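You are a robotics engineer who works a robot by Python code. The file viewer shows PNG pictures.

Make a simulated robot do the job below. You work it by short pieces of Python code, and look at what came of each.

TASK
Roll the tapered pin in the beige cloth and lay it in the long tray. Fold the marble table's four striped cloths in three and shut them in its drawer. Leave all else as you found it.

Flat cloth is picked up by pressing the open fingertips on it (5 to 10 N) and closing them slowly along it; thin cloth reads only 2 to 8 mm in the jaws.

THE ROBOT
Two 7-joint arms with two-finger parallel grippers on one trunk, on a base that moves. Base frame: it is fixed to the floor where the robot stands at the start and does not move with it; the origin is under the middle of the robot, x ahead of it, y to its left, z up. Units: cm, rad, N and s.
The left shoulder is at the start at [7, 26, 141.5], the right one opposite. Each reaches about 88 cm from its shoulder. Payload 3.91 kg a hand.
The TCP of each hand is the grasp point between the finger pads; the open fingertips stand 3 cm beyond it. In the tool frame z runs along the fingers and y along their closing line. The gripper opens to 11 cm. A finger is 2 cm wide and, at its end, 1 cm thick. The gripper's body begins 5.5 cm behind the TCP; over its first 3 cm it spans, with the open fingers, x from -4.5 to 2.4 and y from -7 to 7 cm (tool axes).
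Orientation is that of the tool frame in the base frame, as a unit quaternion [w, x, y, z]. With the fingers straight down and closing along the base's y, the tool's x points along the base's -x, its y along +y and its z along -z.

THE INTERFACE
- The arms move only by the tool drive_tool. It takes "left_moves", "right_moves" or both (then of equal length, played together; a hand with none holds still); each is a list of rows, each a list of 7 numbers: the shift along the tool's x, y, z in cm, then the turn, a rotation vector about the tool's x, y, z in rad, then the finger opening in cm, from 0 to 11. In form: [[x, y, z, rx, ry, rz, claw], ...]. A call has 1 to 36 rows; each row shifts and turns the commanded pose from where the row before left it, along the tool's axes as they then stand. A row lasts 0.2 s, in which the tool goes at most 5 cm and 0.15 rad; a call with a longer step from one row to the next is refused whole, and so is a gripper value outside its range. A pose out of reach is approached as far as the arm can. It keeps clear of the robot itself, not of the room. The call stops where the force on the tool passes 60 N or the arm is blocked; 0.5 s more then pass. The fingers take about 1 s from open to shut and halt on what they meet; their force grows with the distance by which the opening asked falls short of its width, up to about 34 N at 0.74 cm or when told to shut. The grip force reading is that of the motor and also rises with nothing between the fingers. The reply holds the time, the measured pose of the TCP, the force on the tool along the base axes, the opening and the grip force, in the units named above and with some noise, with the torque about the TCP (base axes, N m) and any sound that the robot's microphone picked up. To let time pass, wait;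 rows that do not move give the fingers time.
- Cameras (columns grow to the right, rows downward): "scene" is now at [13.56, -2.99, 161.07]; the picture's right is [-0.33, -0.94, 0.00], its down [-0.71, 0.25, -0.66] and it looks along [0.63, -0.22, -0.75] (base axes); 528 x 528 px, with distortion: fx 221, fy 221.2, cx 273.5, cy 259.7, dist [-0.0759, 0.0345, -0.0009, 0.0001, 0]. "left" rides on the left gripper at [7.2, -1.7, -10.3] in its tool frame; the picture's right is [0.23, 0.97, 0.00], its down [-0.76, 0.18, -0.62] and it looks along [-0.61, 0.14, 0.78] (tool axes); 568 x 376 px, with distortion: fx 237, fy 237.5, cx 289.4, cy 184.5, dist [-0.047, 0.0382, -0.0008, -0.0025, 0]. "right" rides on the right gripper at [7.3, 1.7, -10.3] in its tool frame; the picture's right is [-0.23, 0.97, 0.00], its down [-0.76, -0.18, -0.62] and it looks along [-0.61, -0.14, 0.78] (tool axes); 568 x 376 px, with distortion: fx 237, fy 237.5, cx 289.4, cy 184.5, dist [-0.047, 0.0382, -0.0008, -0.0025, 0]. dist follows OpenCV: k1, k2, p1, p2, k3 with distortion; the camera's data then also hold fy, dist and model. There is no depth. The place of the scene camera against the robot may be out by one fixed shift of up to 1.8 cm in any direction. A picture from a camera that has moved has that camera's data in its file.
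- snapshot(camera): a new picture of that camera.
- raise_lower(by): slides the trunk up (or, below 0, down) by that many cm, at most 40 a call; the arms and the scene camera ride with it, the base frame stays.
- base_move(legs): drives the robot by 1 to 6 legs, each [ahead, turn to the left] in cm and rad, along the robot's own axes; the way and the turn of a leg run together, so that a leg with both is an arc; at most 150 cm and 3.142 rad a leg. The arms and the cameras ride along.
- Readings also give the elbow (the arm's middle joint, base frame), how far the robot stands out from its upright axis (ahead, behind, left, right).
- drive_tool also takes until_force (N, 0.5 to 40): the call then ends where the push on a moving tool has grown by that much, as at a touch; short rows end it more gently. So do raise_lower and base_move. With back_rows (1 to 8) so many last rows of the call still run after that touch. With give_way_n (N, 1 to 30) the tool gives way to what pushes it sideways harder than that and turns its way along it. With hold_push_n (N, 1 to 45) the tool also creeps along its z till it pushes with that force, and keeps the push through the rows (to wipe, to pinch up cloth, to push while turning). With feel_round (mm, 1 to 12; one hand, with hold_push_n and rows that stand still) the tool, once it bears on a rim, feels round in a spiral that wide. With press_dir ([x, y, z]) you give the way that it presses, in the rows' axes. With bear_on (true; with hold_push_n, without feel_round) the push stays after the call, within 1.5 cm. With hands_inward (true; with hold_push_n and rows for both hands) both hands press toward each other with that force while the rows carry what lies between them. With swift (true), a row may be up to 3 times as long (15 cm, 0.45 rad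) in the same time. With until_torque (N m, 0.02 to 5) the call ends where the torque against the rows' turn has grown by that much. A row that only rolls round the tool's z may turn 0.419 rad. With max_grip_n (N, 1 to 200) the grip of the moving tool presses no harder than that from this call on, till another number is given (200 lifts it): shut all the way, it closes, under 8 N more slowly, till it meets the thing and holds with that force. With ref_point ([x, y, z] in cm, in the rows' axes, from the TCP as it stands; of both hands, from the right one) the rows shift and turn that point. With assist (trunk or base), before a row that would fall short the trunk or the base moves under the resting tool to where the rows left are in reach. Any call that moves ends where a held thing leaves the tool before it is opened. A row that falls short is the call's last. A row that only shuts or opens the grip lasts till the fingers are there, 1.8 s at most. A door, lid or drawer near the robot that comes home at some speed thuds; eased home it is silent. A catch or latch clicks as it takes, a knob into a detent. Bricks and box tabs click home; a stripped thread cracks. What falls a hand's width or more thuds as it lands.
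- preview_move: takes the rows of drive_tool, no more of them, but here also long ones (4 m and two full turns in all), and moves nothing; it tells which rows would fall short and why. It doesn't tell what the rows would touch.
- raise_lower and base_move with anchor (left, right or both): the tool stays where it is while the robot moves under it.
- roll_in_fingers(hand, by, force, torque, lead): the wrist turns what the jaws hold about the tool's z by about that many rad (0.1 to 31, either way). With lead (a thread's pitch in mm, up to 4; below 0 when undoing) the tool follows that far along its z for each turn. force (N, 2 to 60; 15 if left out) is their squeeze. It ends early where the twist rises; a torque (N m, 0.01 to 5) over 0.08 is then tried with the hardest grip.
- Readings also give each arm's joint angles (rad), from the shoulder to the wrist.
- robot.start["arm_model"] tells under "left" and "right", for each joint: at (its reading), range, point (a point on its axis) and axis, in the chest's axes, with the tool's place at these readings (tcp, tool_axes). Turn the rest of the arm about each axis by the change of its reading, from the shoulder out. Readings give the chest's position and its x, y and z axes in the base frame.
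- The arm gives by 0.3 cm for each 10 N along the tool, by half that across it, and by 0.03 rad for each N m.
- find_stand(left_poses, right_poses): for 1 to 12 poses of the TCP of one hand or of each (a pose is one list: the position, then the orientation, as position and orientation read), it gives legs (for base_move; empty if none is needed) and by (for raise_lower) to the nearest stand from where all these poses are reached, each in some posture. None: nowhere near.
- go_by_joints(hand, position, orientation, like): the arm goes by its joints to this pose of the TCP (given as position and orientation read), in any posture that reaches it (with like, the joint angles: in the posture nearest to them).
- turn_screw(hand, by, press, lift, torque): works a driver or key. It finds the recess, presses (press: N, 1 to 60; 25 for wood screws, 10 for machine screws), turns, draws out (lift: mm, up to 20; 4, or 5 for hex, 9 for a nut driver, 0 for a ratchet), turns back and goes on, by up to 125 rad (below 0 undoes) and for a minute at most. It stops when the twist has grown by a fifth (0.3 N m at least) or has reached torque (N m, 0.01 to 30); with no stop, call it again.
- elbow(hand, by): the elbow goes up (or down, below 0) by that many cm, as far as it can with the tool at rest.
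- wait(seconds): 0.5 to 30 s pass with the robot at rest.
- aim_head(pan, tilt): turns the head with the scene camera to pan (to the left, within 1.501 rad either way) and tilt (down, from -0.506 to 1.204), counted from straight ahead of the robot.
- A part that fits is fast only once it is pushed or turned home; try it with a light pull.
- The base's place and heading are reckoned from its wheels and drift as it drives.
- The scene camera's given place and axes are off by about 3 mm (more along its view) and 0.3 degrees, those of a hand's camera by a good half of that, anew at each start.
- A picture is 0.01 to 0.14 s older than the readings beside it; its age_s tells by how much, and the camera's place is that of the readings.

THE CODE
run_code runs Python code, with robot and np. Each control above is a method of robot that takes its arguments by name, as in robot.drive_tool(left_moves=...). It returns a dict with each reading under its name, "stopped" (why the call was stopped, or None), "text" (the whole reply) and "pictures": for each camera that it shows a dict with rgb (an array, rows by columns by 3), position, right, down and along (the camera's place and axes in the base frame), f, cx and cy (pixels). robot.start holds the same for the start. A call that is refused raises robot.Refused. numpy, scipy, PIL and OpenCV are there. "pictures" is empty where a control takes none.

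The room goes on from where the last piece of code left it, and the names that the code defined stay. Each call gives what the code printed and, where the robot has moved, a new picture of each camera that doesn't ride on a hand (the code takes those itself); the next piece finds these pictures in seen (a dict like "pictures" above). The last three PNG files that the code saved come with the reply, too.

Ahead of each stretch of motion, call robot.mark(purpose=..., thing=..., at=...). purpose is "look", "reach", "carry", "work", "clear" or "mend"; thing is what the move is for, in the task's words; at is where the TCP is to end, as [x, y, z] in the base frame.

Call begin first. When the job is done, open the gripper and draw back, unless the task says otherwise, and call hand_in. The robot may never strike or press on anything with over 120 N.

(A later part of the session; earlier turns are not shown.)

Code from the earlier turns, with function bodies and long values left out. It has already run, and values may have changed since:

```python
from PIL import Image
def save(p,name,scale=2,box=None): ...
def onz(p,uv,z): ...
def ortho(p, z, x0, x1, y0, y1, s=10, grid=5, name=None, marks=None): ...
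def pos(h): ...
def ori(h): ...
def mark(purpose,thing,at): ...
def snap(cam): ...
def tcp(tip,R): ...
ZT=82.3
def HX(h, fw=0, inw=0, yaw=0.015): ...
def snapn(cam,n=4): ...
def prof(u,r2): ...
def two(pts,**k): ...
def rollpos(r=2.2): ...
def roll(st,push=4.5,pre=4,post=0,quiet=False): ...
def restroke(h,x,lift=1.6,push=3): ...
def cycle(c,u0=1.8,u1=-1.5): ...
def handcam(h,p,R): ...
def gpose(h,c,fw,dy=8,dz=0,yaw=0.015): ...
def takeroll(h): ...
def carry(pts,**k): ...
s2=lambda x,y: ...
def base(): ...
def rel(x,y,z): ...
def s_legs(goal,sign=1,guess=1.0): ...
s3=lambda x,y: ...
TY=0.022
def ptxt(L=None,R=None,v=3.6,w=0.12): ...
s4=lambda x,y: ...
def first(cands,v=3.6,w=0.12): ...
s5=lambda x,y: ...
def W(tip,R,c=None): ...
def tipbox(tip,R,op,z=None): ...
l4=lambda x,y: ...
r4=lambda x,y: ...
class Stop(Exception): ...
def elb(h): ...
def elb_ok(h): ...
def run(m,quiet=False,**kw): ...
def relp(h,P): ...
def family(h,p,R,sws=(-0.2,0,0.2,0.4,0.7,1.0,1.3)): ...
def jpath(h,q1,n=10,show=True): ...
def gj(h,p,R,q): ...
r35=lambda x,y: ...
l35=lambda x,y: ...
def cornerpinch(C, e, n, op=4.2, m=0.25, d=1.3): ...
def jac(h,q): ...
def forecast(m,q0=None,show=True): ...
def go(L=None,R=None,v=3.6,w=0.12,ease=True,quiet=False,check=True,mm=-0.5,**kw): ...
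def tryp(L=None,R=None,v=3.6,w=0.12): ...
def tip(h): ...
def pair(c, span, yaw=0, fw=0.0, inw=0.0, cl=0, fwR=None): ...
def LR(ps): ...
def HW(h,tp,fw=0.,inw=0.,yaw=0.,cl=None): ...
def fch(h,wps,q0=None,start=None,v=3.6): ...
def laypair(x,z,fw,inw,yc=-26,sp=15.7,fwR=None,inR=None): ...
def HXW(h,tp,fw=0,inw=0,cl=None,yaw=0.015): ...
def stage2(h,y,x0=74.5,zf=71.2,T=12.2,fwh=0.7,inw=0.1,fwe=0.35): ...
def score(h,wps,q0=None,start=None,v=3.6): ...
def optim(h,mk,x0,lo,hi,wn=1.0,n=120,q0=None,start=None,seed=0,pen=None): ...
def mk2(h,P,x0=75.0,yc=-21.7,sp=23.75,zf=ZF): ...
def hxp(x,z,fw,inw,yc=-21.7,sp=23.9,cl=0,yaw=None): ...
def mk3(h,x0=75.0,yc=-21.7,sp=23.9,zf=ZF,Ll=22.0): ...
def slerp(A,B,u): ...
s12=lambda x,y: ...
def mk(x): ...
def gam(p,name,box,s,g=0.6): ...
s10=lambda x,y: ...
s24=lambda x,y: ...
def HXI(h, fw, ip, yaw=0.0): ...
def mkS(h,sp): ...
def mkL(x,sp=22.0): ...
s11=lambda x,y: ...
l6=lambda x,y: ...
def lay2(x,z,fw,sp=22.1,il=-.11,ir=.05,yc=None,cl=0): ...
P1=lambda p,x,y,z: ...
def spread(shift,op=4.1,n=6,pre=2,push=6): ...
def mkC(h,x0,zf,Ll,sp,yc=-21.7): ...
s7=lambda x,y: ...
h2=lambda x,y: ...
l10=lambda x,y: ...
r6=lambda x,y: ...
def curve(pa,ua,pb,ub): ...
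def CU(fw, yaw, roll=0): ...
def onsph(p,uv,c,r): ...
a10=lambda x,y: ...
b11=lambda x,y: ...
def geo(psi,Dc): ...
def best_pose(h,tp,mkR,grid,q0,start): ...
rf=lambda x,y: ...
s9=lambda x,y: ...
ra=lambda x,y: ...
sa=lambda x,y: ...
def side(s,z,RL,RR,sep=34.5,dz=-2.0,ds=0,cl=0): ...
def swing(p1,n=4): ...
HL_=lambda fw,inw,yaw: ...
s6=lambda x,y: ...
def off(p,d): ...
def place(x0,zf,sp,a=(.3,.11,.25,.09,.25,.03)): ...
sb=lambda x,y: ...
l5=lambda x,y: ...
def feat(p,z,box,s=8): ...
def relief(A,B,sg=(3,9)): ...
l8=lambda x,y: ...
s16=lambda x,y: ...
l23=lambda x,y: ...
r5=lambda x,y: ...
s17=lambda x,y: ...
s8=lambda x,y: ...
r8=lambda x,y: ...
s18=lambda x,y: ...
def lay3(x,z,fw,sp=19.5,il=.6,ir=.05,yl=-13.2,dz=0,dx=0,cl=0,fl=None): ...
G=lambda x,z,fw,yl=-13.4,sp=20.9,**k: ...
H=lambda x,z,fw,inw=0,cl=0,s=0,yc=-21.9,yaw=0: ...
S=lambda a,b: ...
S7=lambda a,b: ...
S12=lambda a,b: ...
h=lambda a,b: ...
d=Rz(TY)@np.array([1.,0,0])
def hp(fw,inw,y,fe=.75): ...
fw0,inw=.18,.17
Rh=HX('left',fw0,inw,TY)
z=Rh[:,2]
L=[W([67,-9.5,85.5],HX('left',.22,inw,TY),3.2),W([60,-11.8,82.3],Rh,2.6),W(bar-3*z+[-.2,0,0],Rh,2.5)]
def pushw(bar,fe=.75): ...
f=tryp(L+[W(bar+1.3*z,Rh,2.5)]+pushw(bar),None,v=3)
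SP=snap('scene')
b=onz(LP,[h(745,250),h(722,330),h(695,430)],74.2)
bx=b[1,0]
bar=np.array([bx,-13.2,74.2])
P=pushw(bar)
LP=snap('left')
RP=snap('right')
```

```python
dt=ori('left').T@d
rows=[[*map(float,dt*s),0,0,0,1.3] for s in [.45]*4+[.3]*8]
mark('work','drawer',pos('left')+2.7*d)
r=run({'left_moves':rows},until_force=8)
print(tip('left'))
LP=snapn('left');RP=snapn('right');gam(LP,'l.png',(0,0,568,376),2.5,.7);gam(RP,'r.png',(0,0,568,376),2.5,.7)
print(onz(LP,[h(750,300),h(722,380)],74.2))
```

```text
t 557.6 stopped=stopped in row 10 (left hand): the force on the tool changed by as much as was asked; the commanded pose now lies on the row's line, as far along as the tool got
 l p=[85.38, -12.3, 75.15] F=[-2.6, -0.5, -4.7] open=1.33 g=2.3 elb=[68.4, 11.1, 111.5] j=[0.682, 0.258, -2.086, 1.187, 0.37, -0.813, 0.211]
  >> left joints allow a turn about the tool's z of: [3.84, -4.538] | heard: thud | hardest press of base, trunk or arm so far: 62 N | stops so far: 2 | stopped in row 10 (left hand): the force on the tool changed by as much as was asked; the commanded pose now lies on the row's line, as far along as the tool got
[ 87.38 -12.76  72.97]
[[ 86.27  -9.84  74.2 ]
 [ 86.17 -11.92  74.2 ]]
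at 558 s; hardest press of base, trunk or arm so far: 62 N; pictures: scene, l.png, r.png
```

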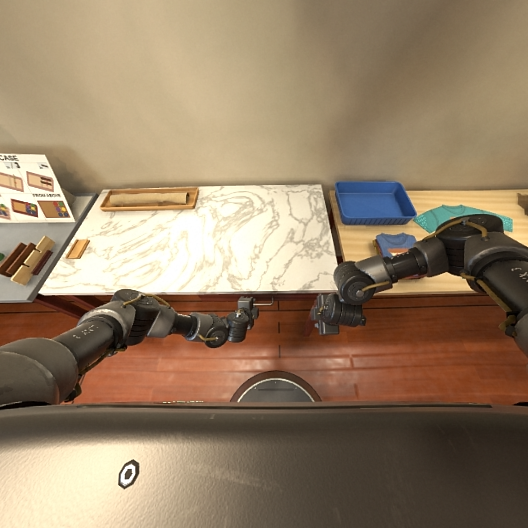

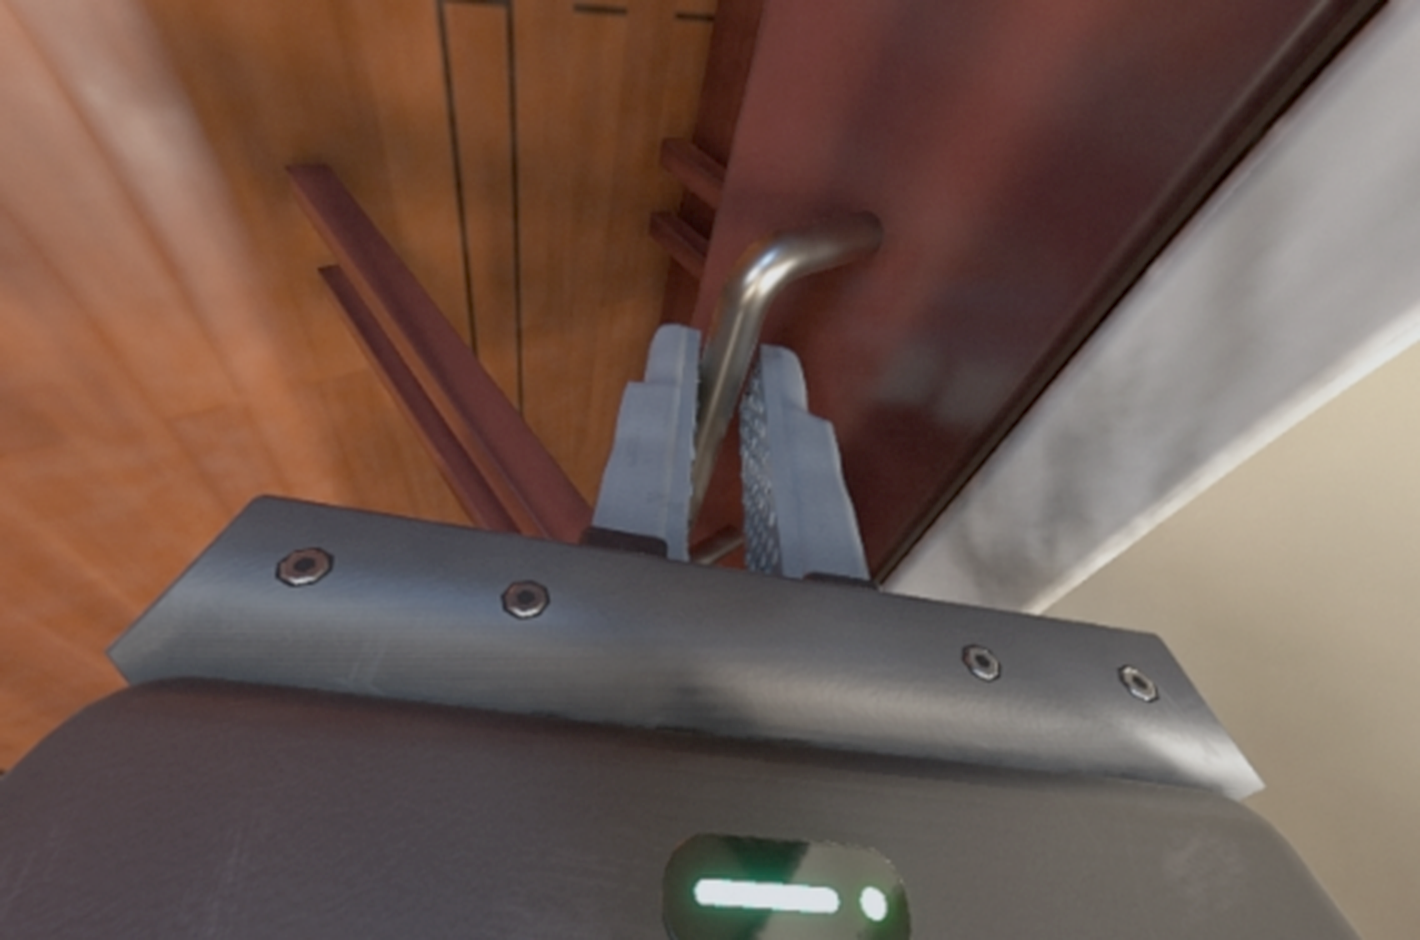

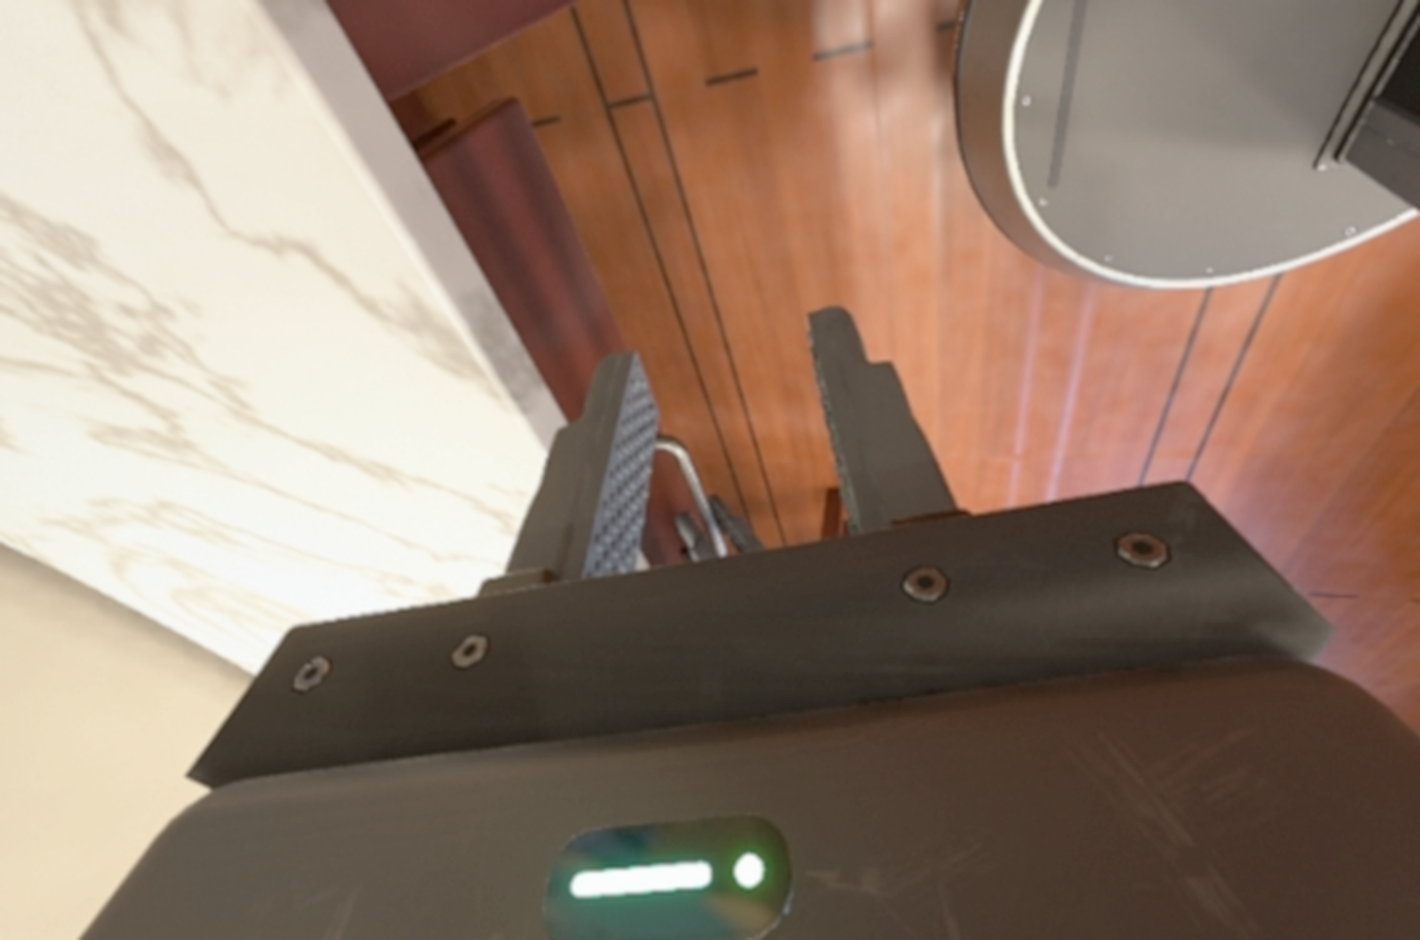

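```python
Rl=ori('left');tl=tip('left');zl=Rl[:,2];tr=tip('right');Rr=ori('right')
L=[W(tl-.15*zl+[-.1,0,0],Rl,2.6),W(tl-4.5*zl+[-.3,0,0],Rl,2.8),W([78,-7.5,84],HX('left',.55,.15,TY),5),W([73.5,-1,90],HX('left',.35,.1,0),8)]
R=[W(tr,Rr,4.2),W(tr+[-.5,-1,.5],Rr,4.8),W(tr+[-1.7,-4,1.7],HX('right',.3,.1,0),6.3),W([73.5,-43,90],HX('right',.35,.1,0),8)]
v=[.15,2,3.2,3.2]
tryp(L,R,v)
mark('clear','drawer',L[-1][0])
r=go(L,R,v)
LP=snapn('left');RP=snapn('right');SP=snapn('scene')
gam(LP,'l.png',(0,0,568,376),2.2,.75);gam(RP,'r.png',(0,0,568,376),2.2,.75);save(SP,'s.png',2.5,(0,130,528,410))
```

```text
12 every row is in reach
  fc left margin 15.2 at [ 29.11  33.1  111.5 ] end [ 26.98  49.44 119.31] q [ 0.74  0.75 -1.53  2.2  -1.12 -1.11  1.09] err 0.01
  fc right margin 21.1 at [ 38.7   38.12 124.88] end [ 34.55  46.89 126.22] q [ 1.12  0.65 -2.12  2.21 -0.76 -1.08  1.19] err 0.01
t 561.1 stopped=None
 l p=[72.37, -0.7, 92.98] F=[0.1, 0.2, -0.4] open=8.00 g=0.0 elb=[66.8, 27.2, 119.7] j=[0.764, 0.74, -1.573, 2.211, -1.124, -1.121, 1.129]
 r p=[72.43, -43.27, 92.81] F=[0.4, -0.1, 0.2] open=8.03 g=0.0 elb=[73.9, -68.9, 126.1] j=[1.115, 0.654, -2.105, 2.211, -0.778, -1.079, 1.201]
  >> left joints allow a turn about the tool's z of: [4.189, -1.92] | right joints allow a turn about the tool's z of: [1.92, -4.189] | hardest press of base, trunk or arm so far: 62 N | stops so far: 2
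at 561 s; hardest press of base, trunk or arm so far: 62 N; pictures: scene, l.png, r.png, s.png
```

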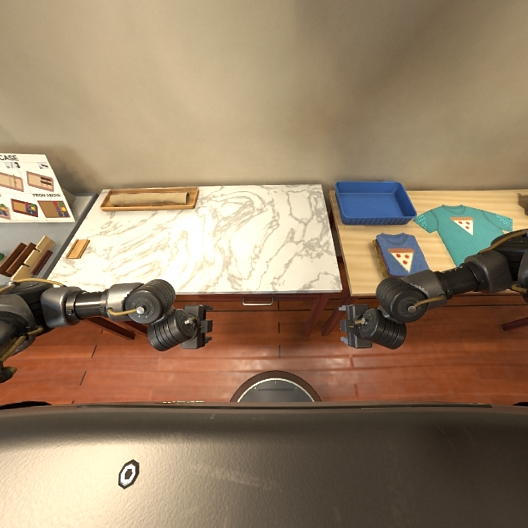

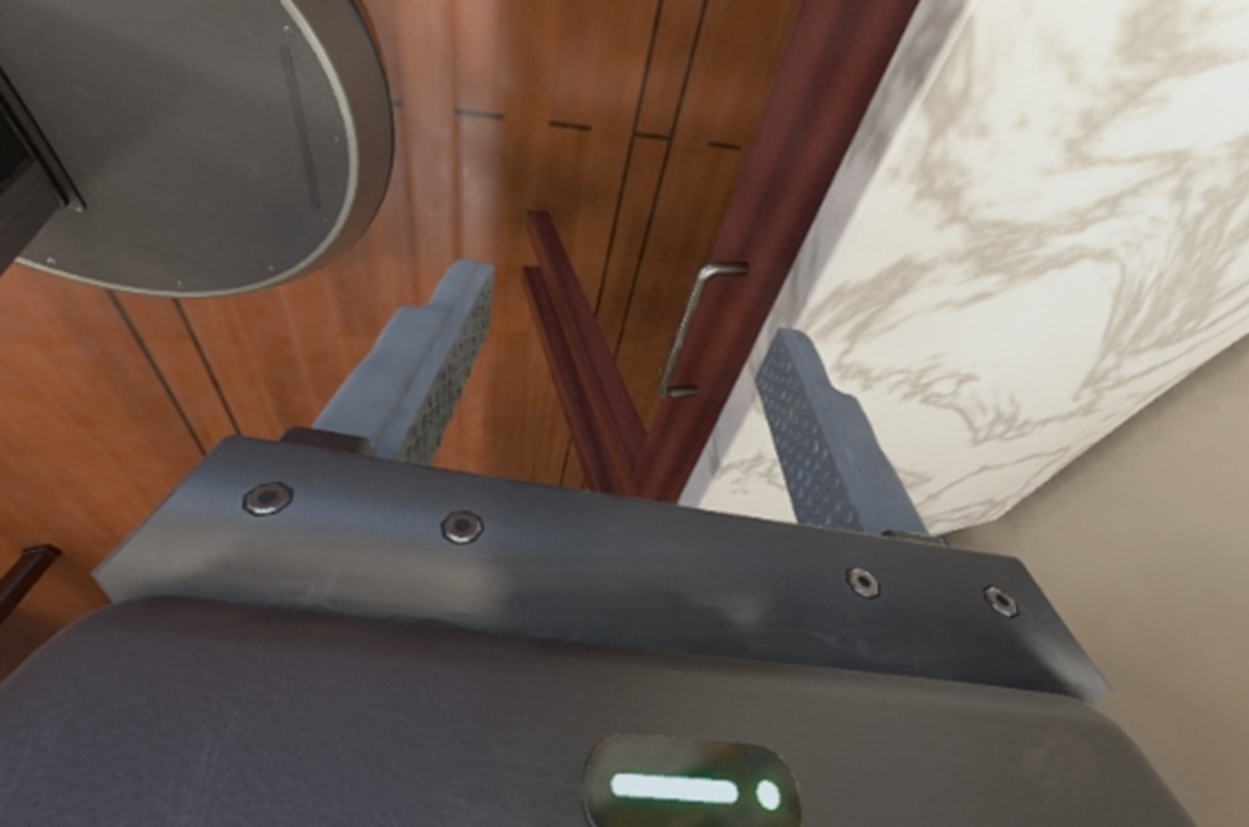

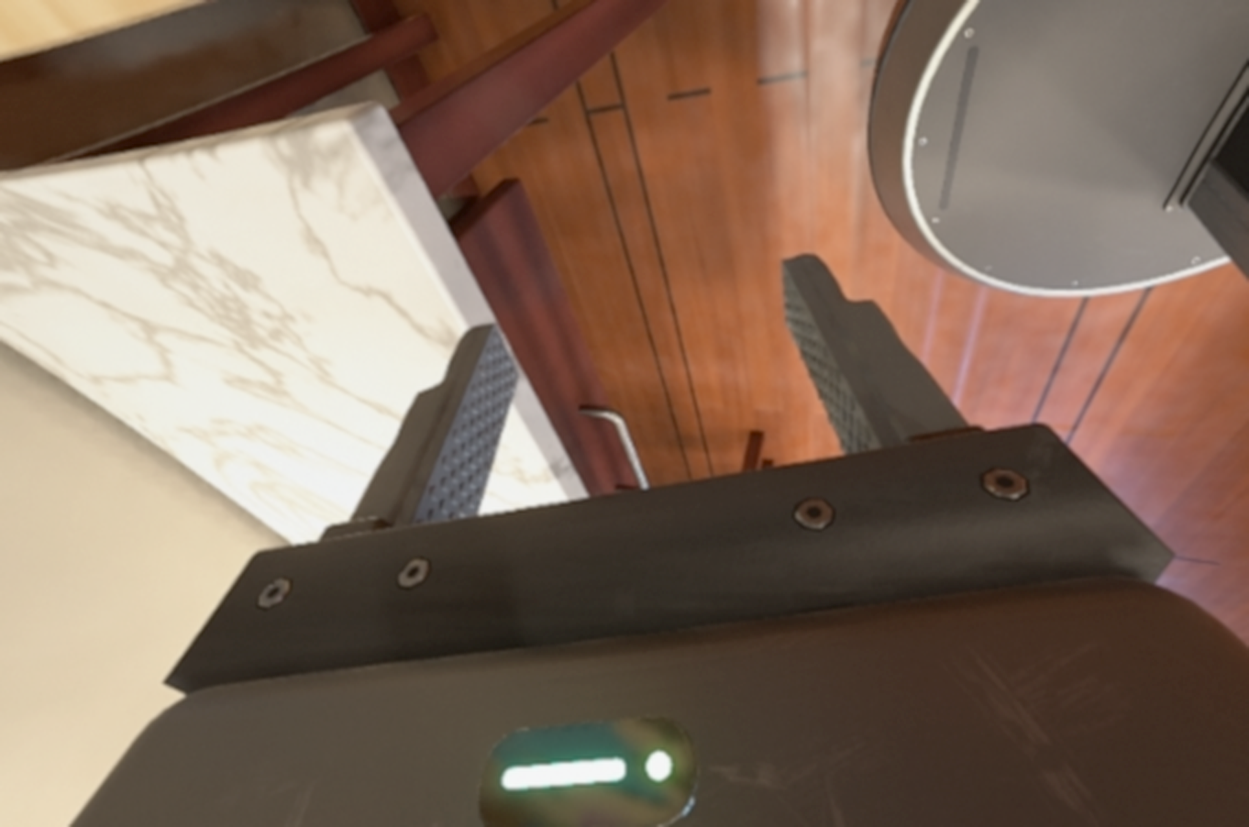

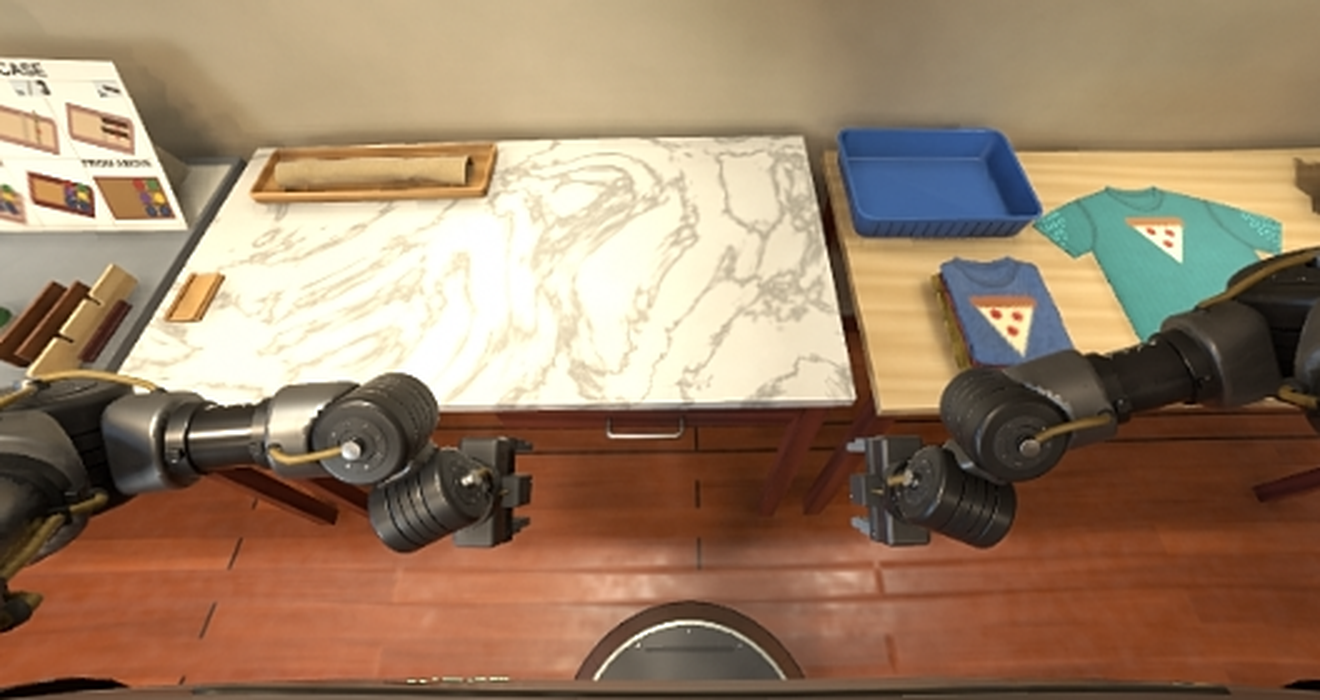

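```python
print('bar now',onz(LP,[(703/2.2,280/2.2),(668/2.2,380/2.2)],74.2),onz(RP,(622/2.2,425/2.2),74.2))
P0=robot.start['pictures']['scene']
a=ortho(P0,ZT,75,160,-120,110,s=6,grid=0);b=ortho(SP,ZT,75,160,-120,110,s=6,grid=0)
Image.fromarray(np.vstack([a,b])).save('cmp.png')
gam(SP,'s.png',(55,175,215,270),8,.9)
```

```text
bar now [[ 86.43  -9.83  74.2 ]
 [ 86.61 -19.32  74.2 ]] [[ 85.94 -19.2   74.2 ]]
at 561 s; hardest press of base, trunk or arm so far: 62 N; pictures: cmp.png, s.png
```

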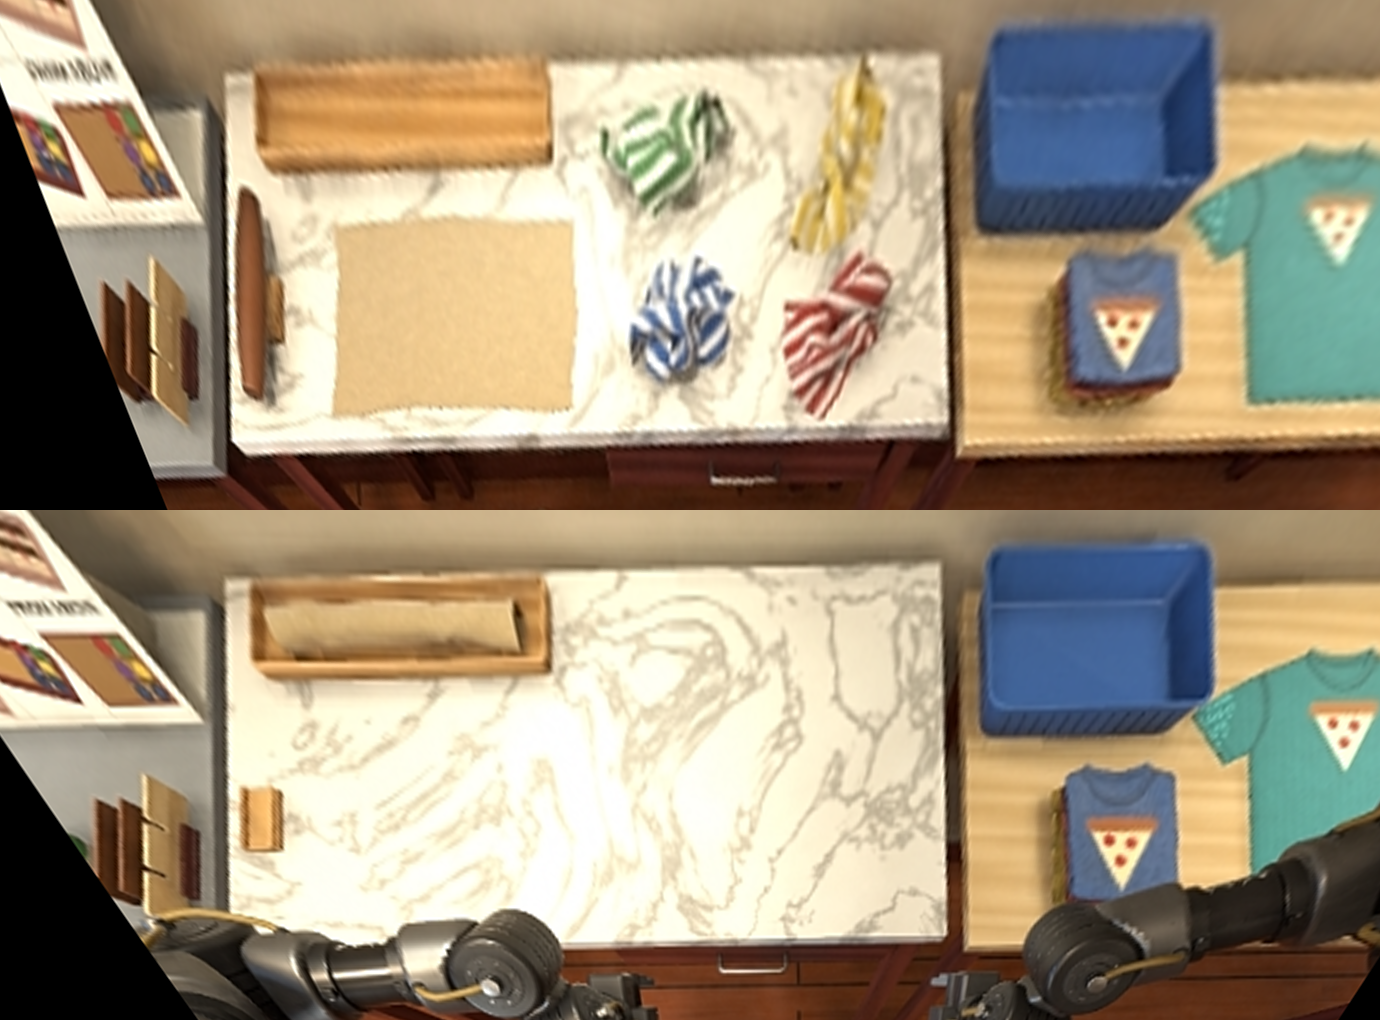

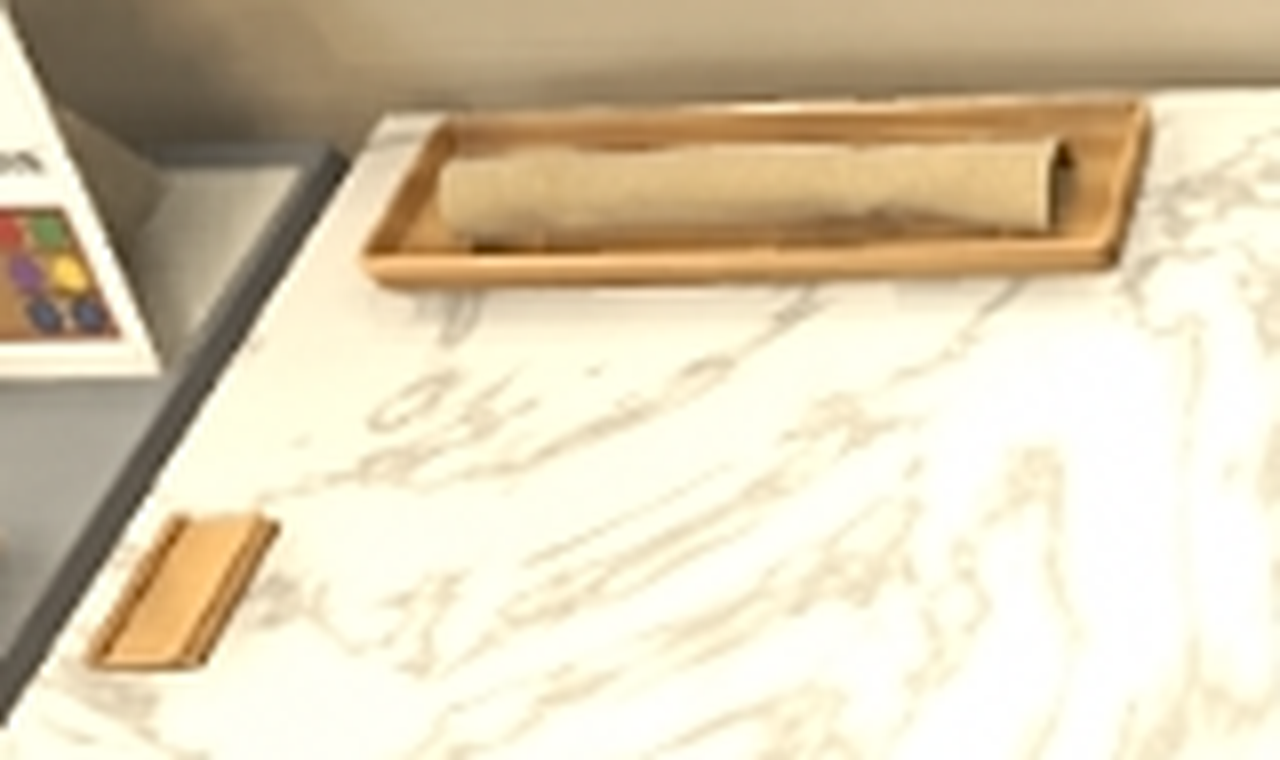

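Request:
hand_in()

```text
Handed in.
```

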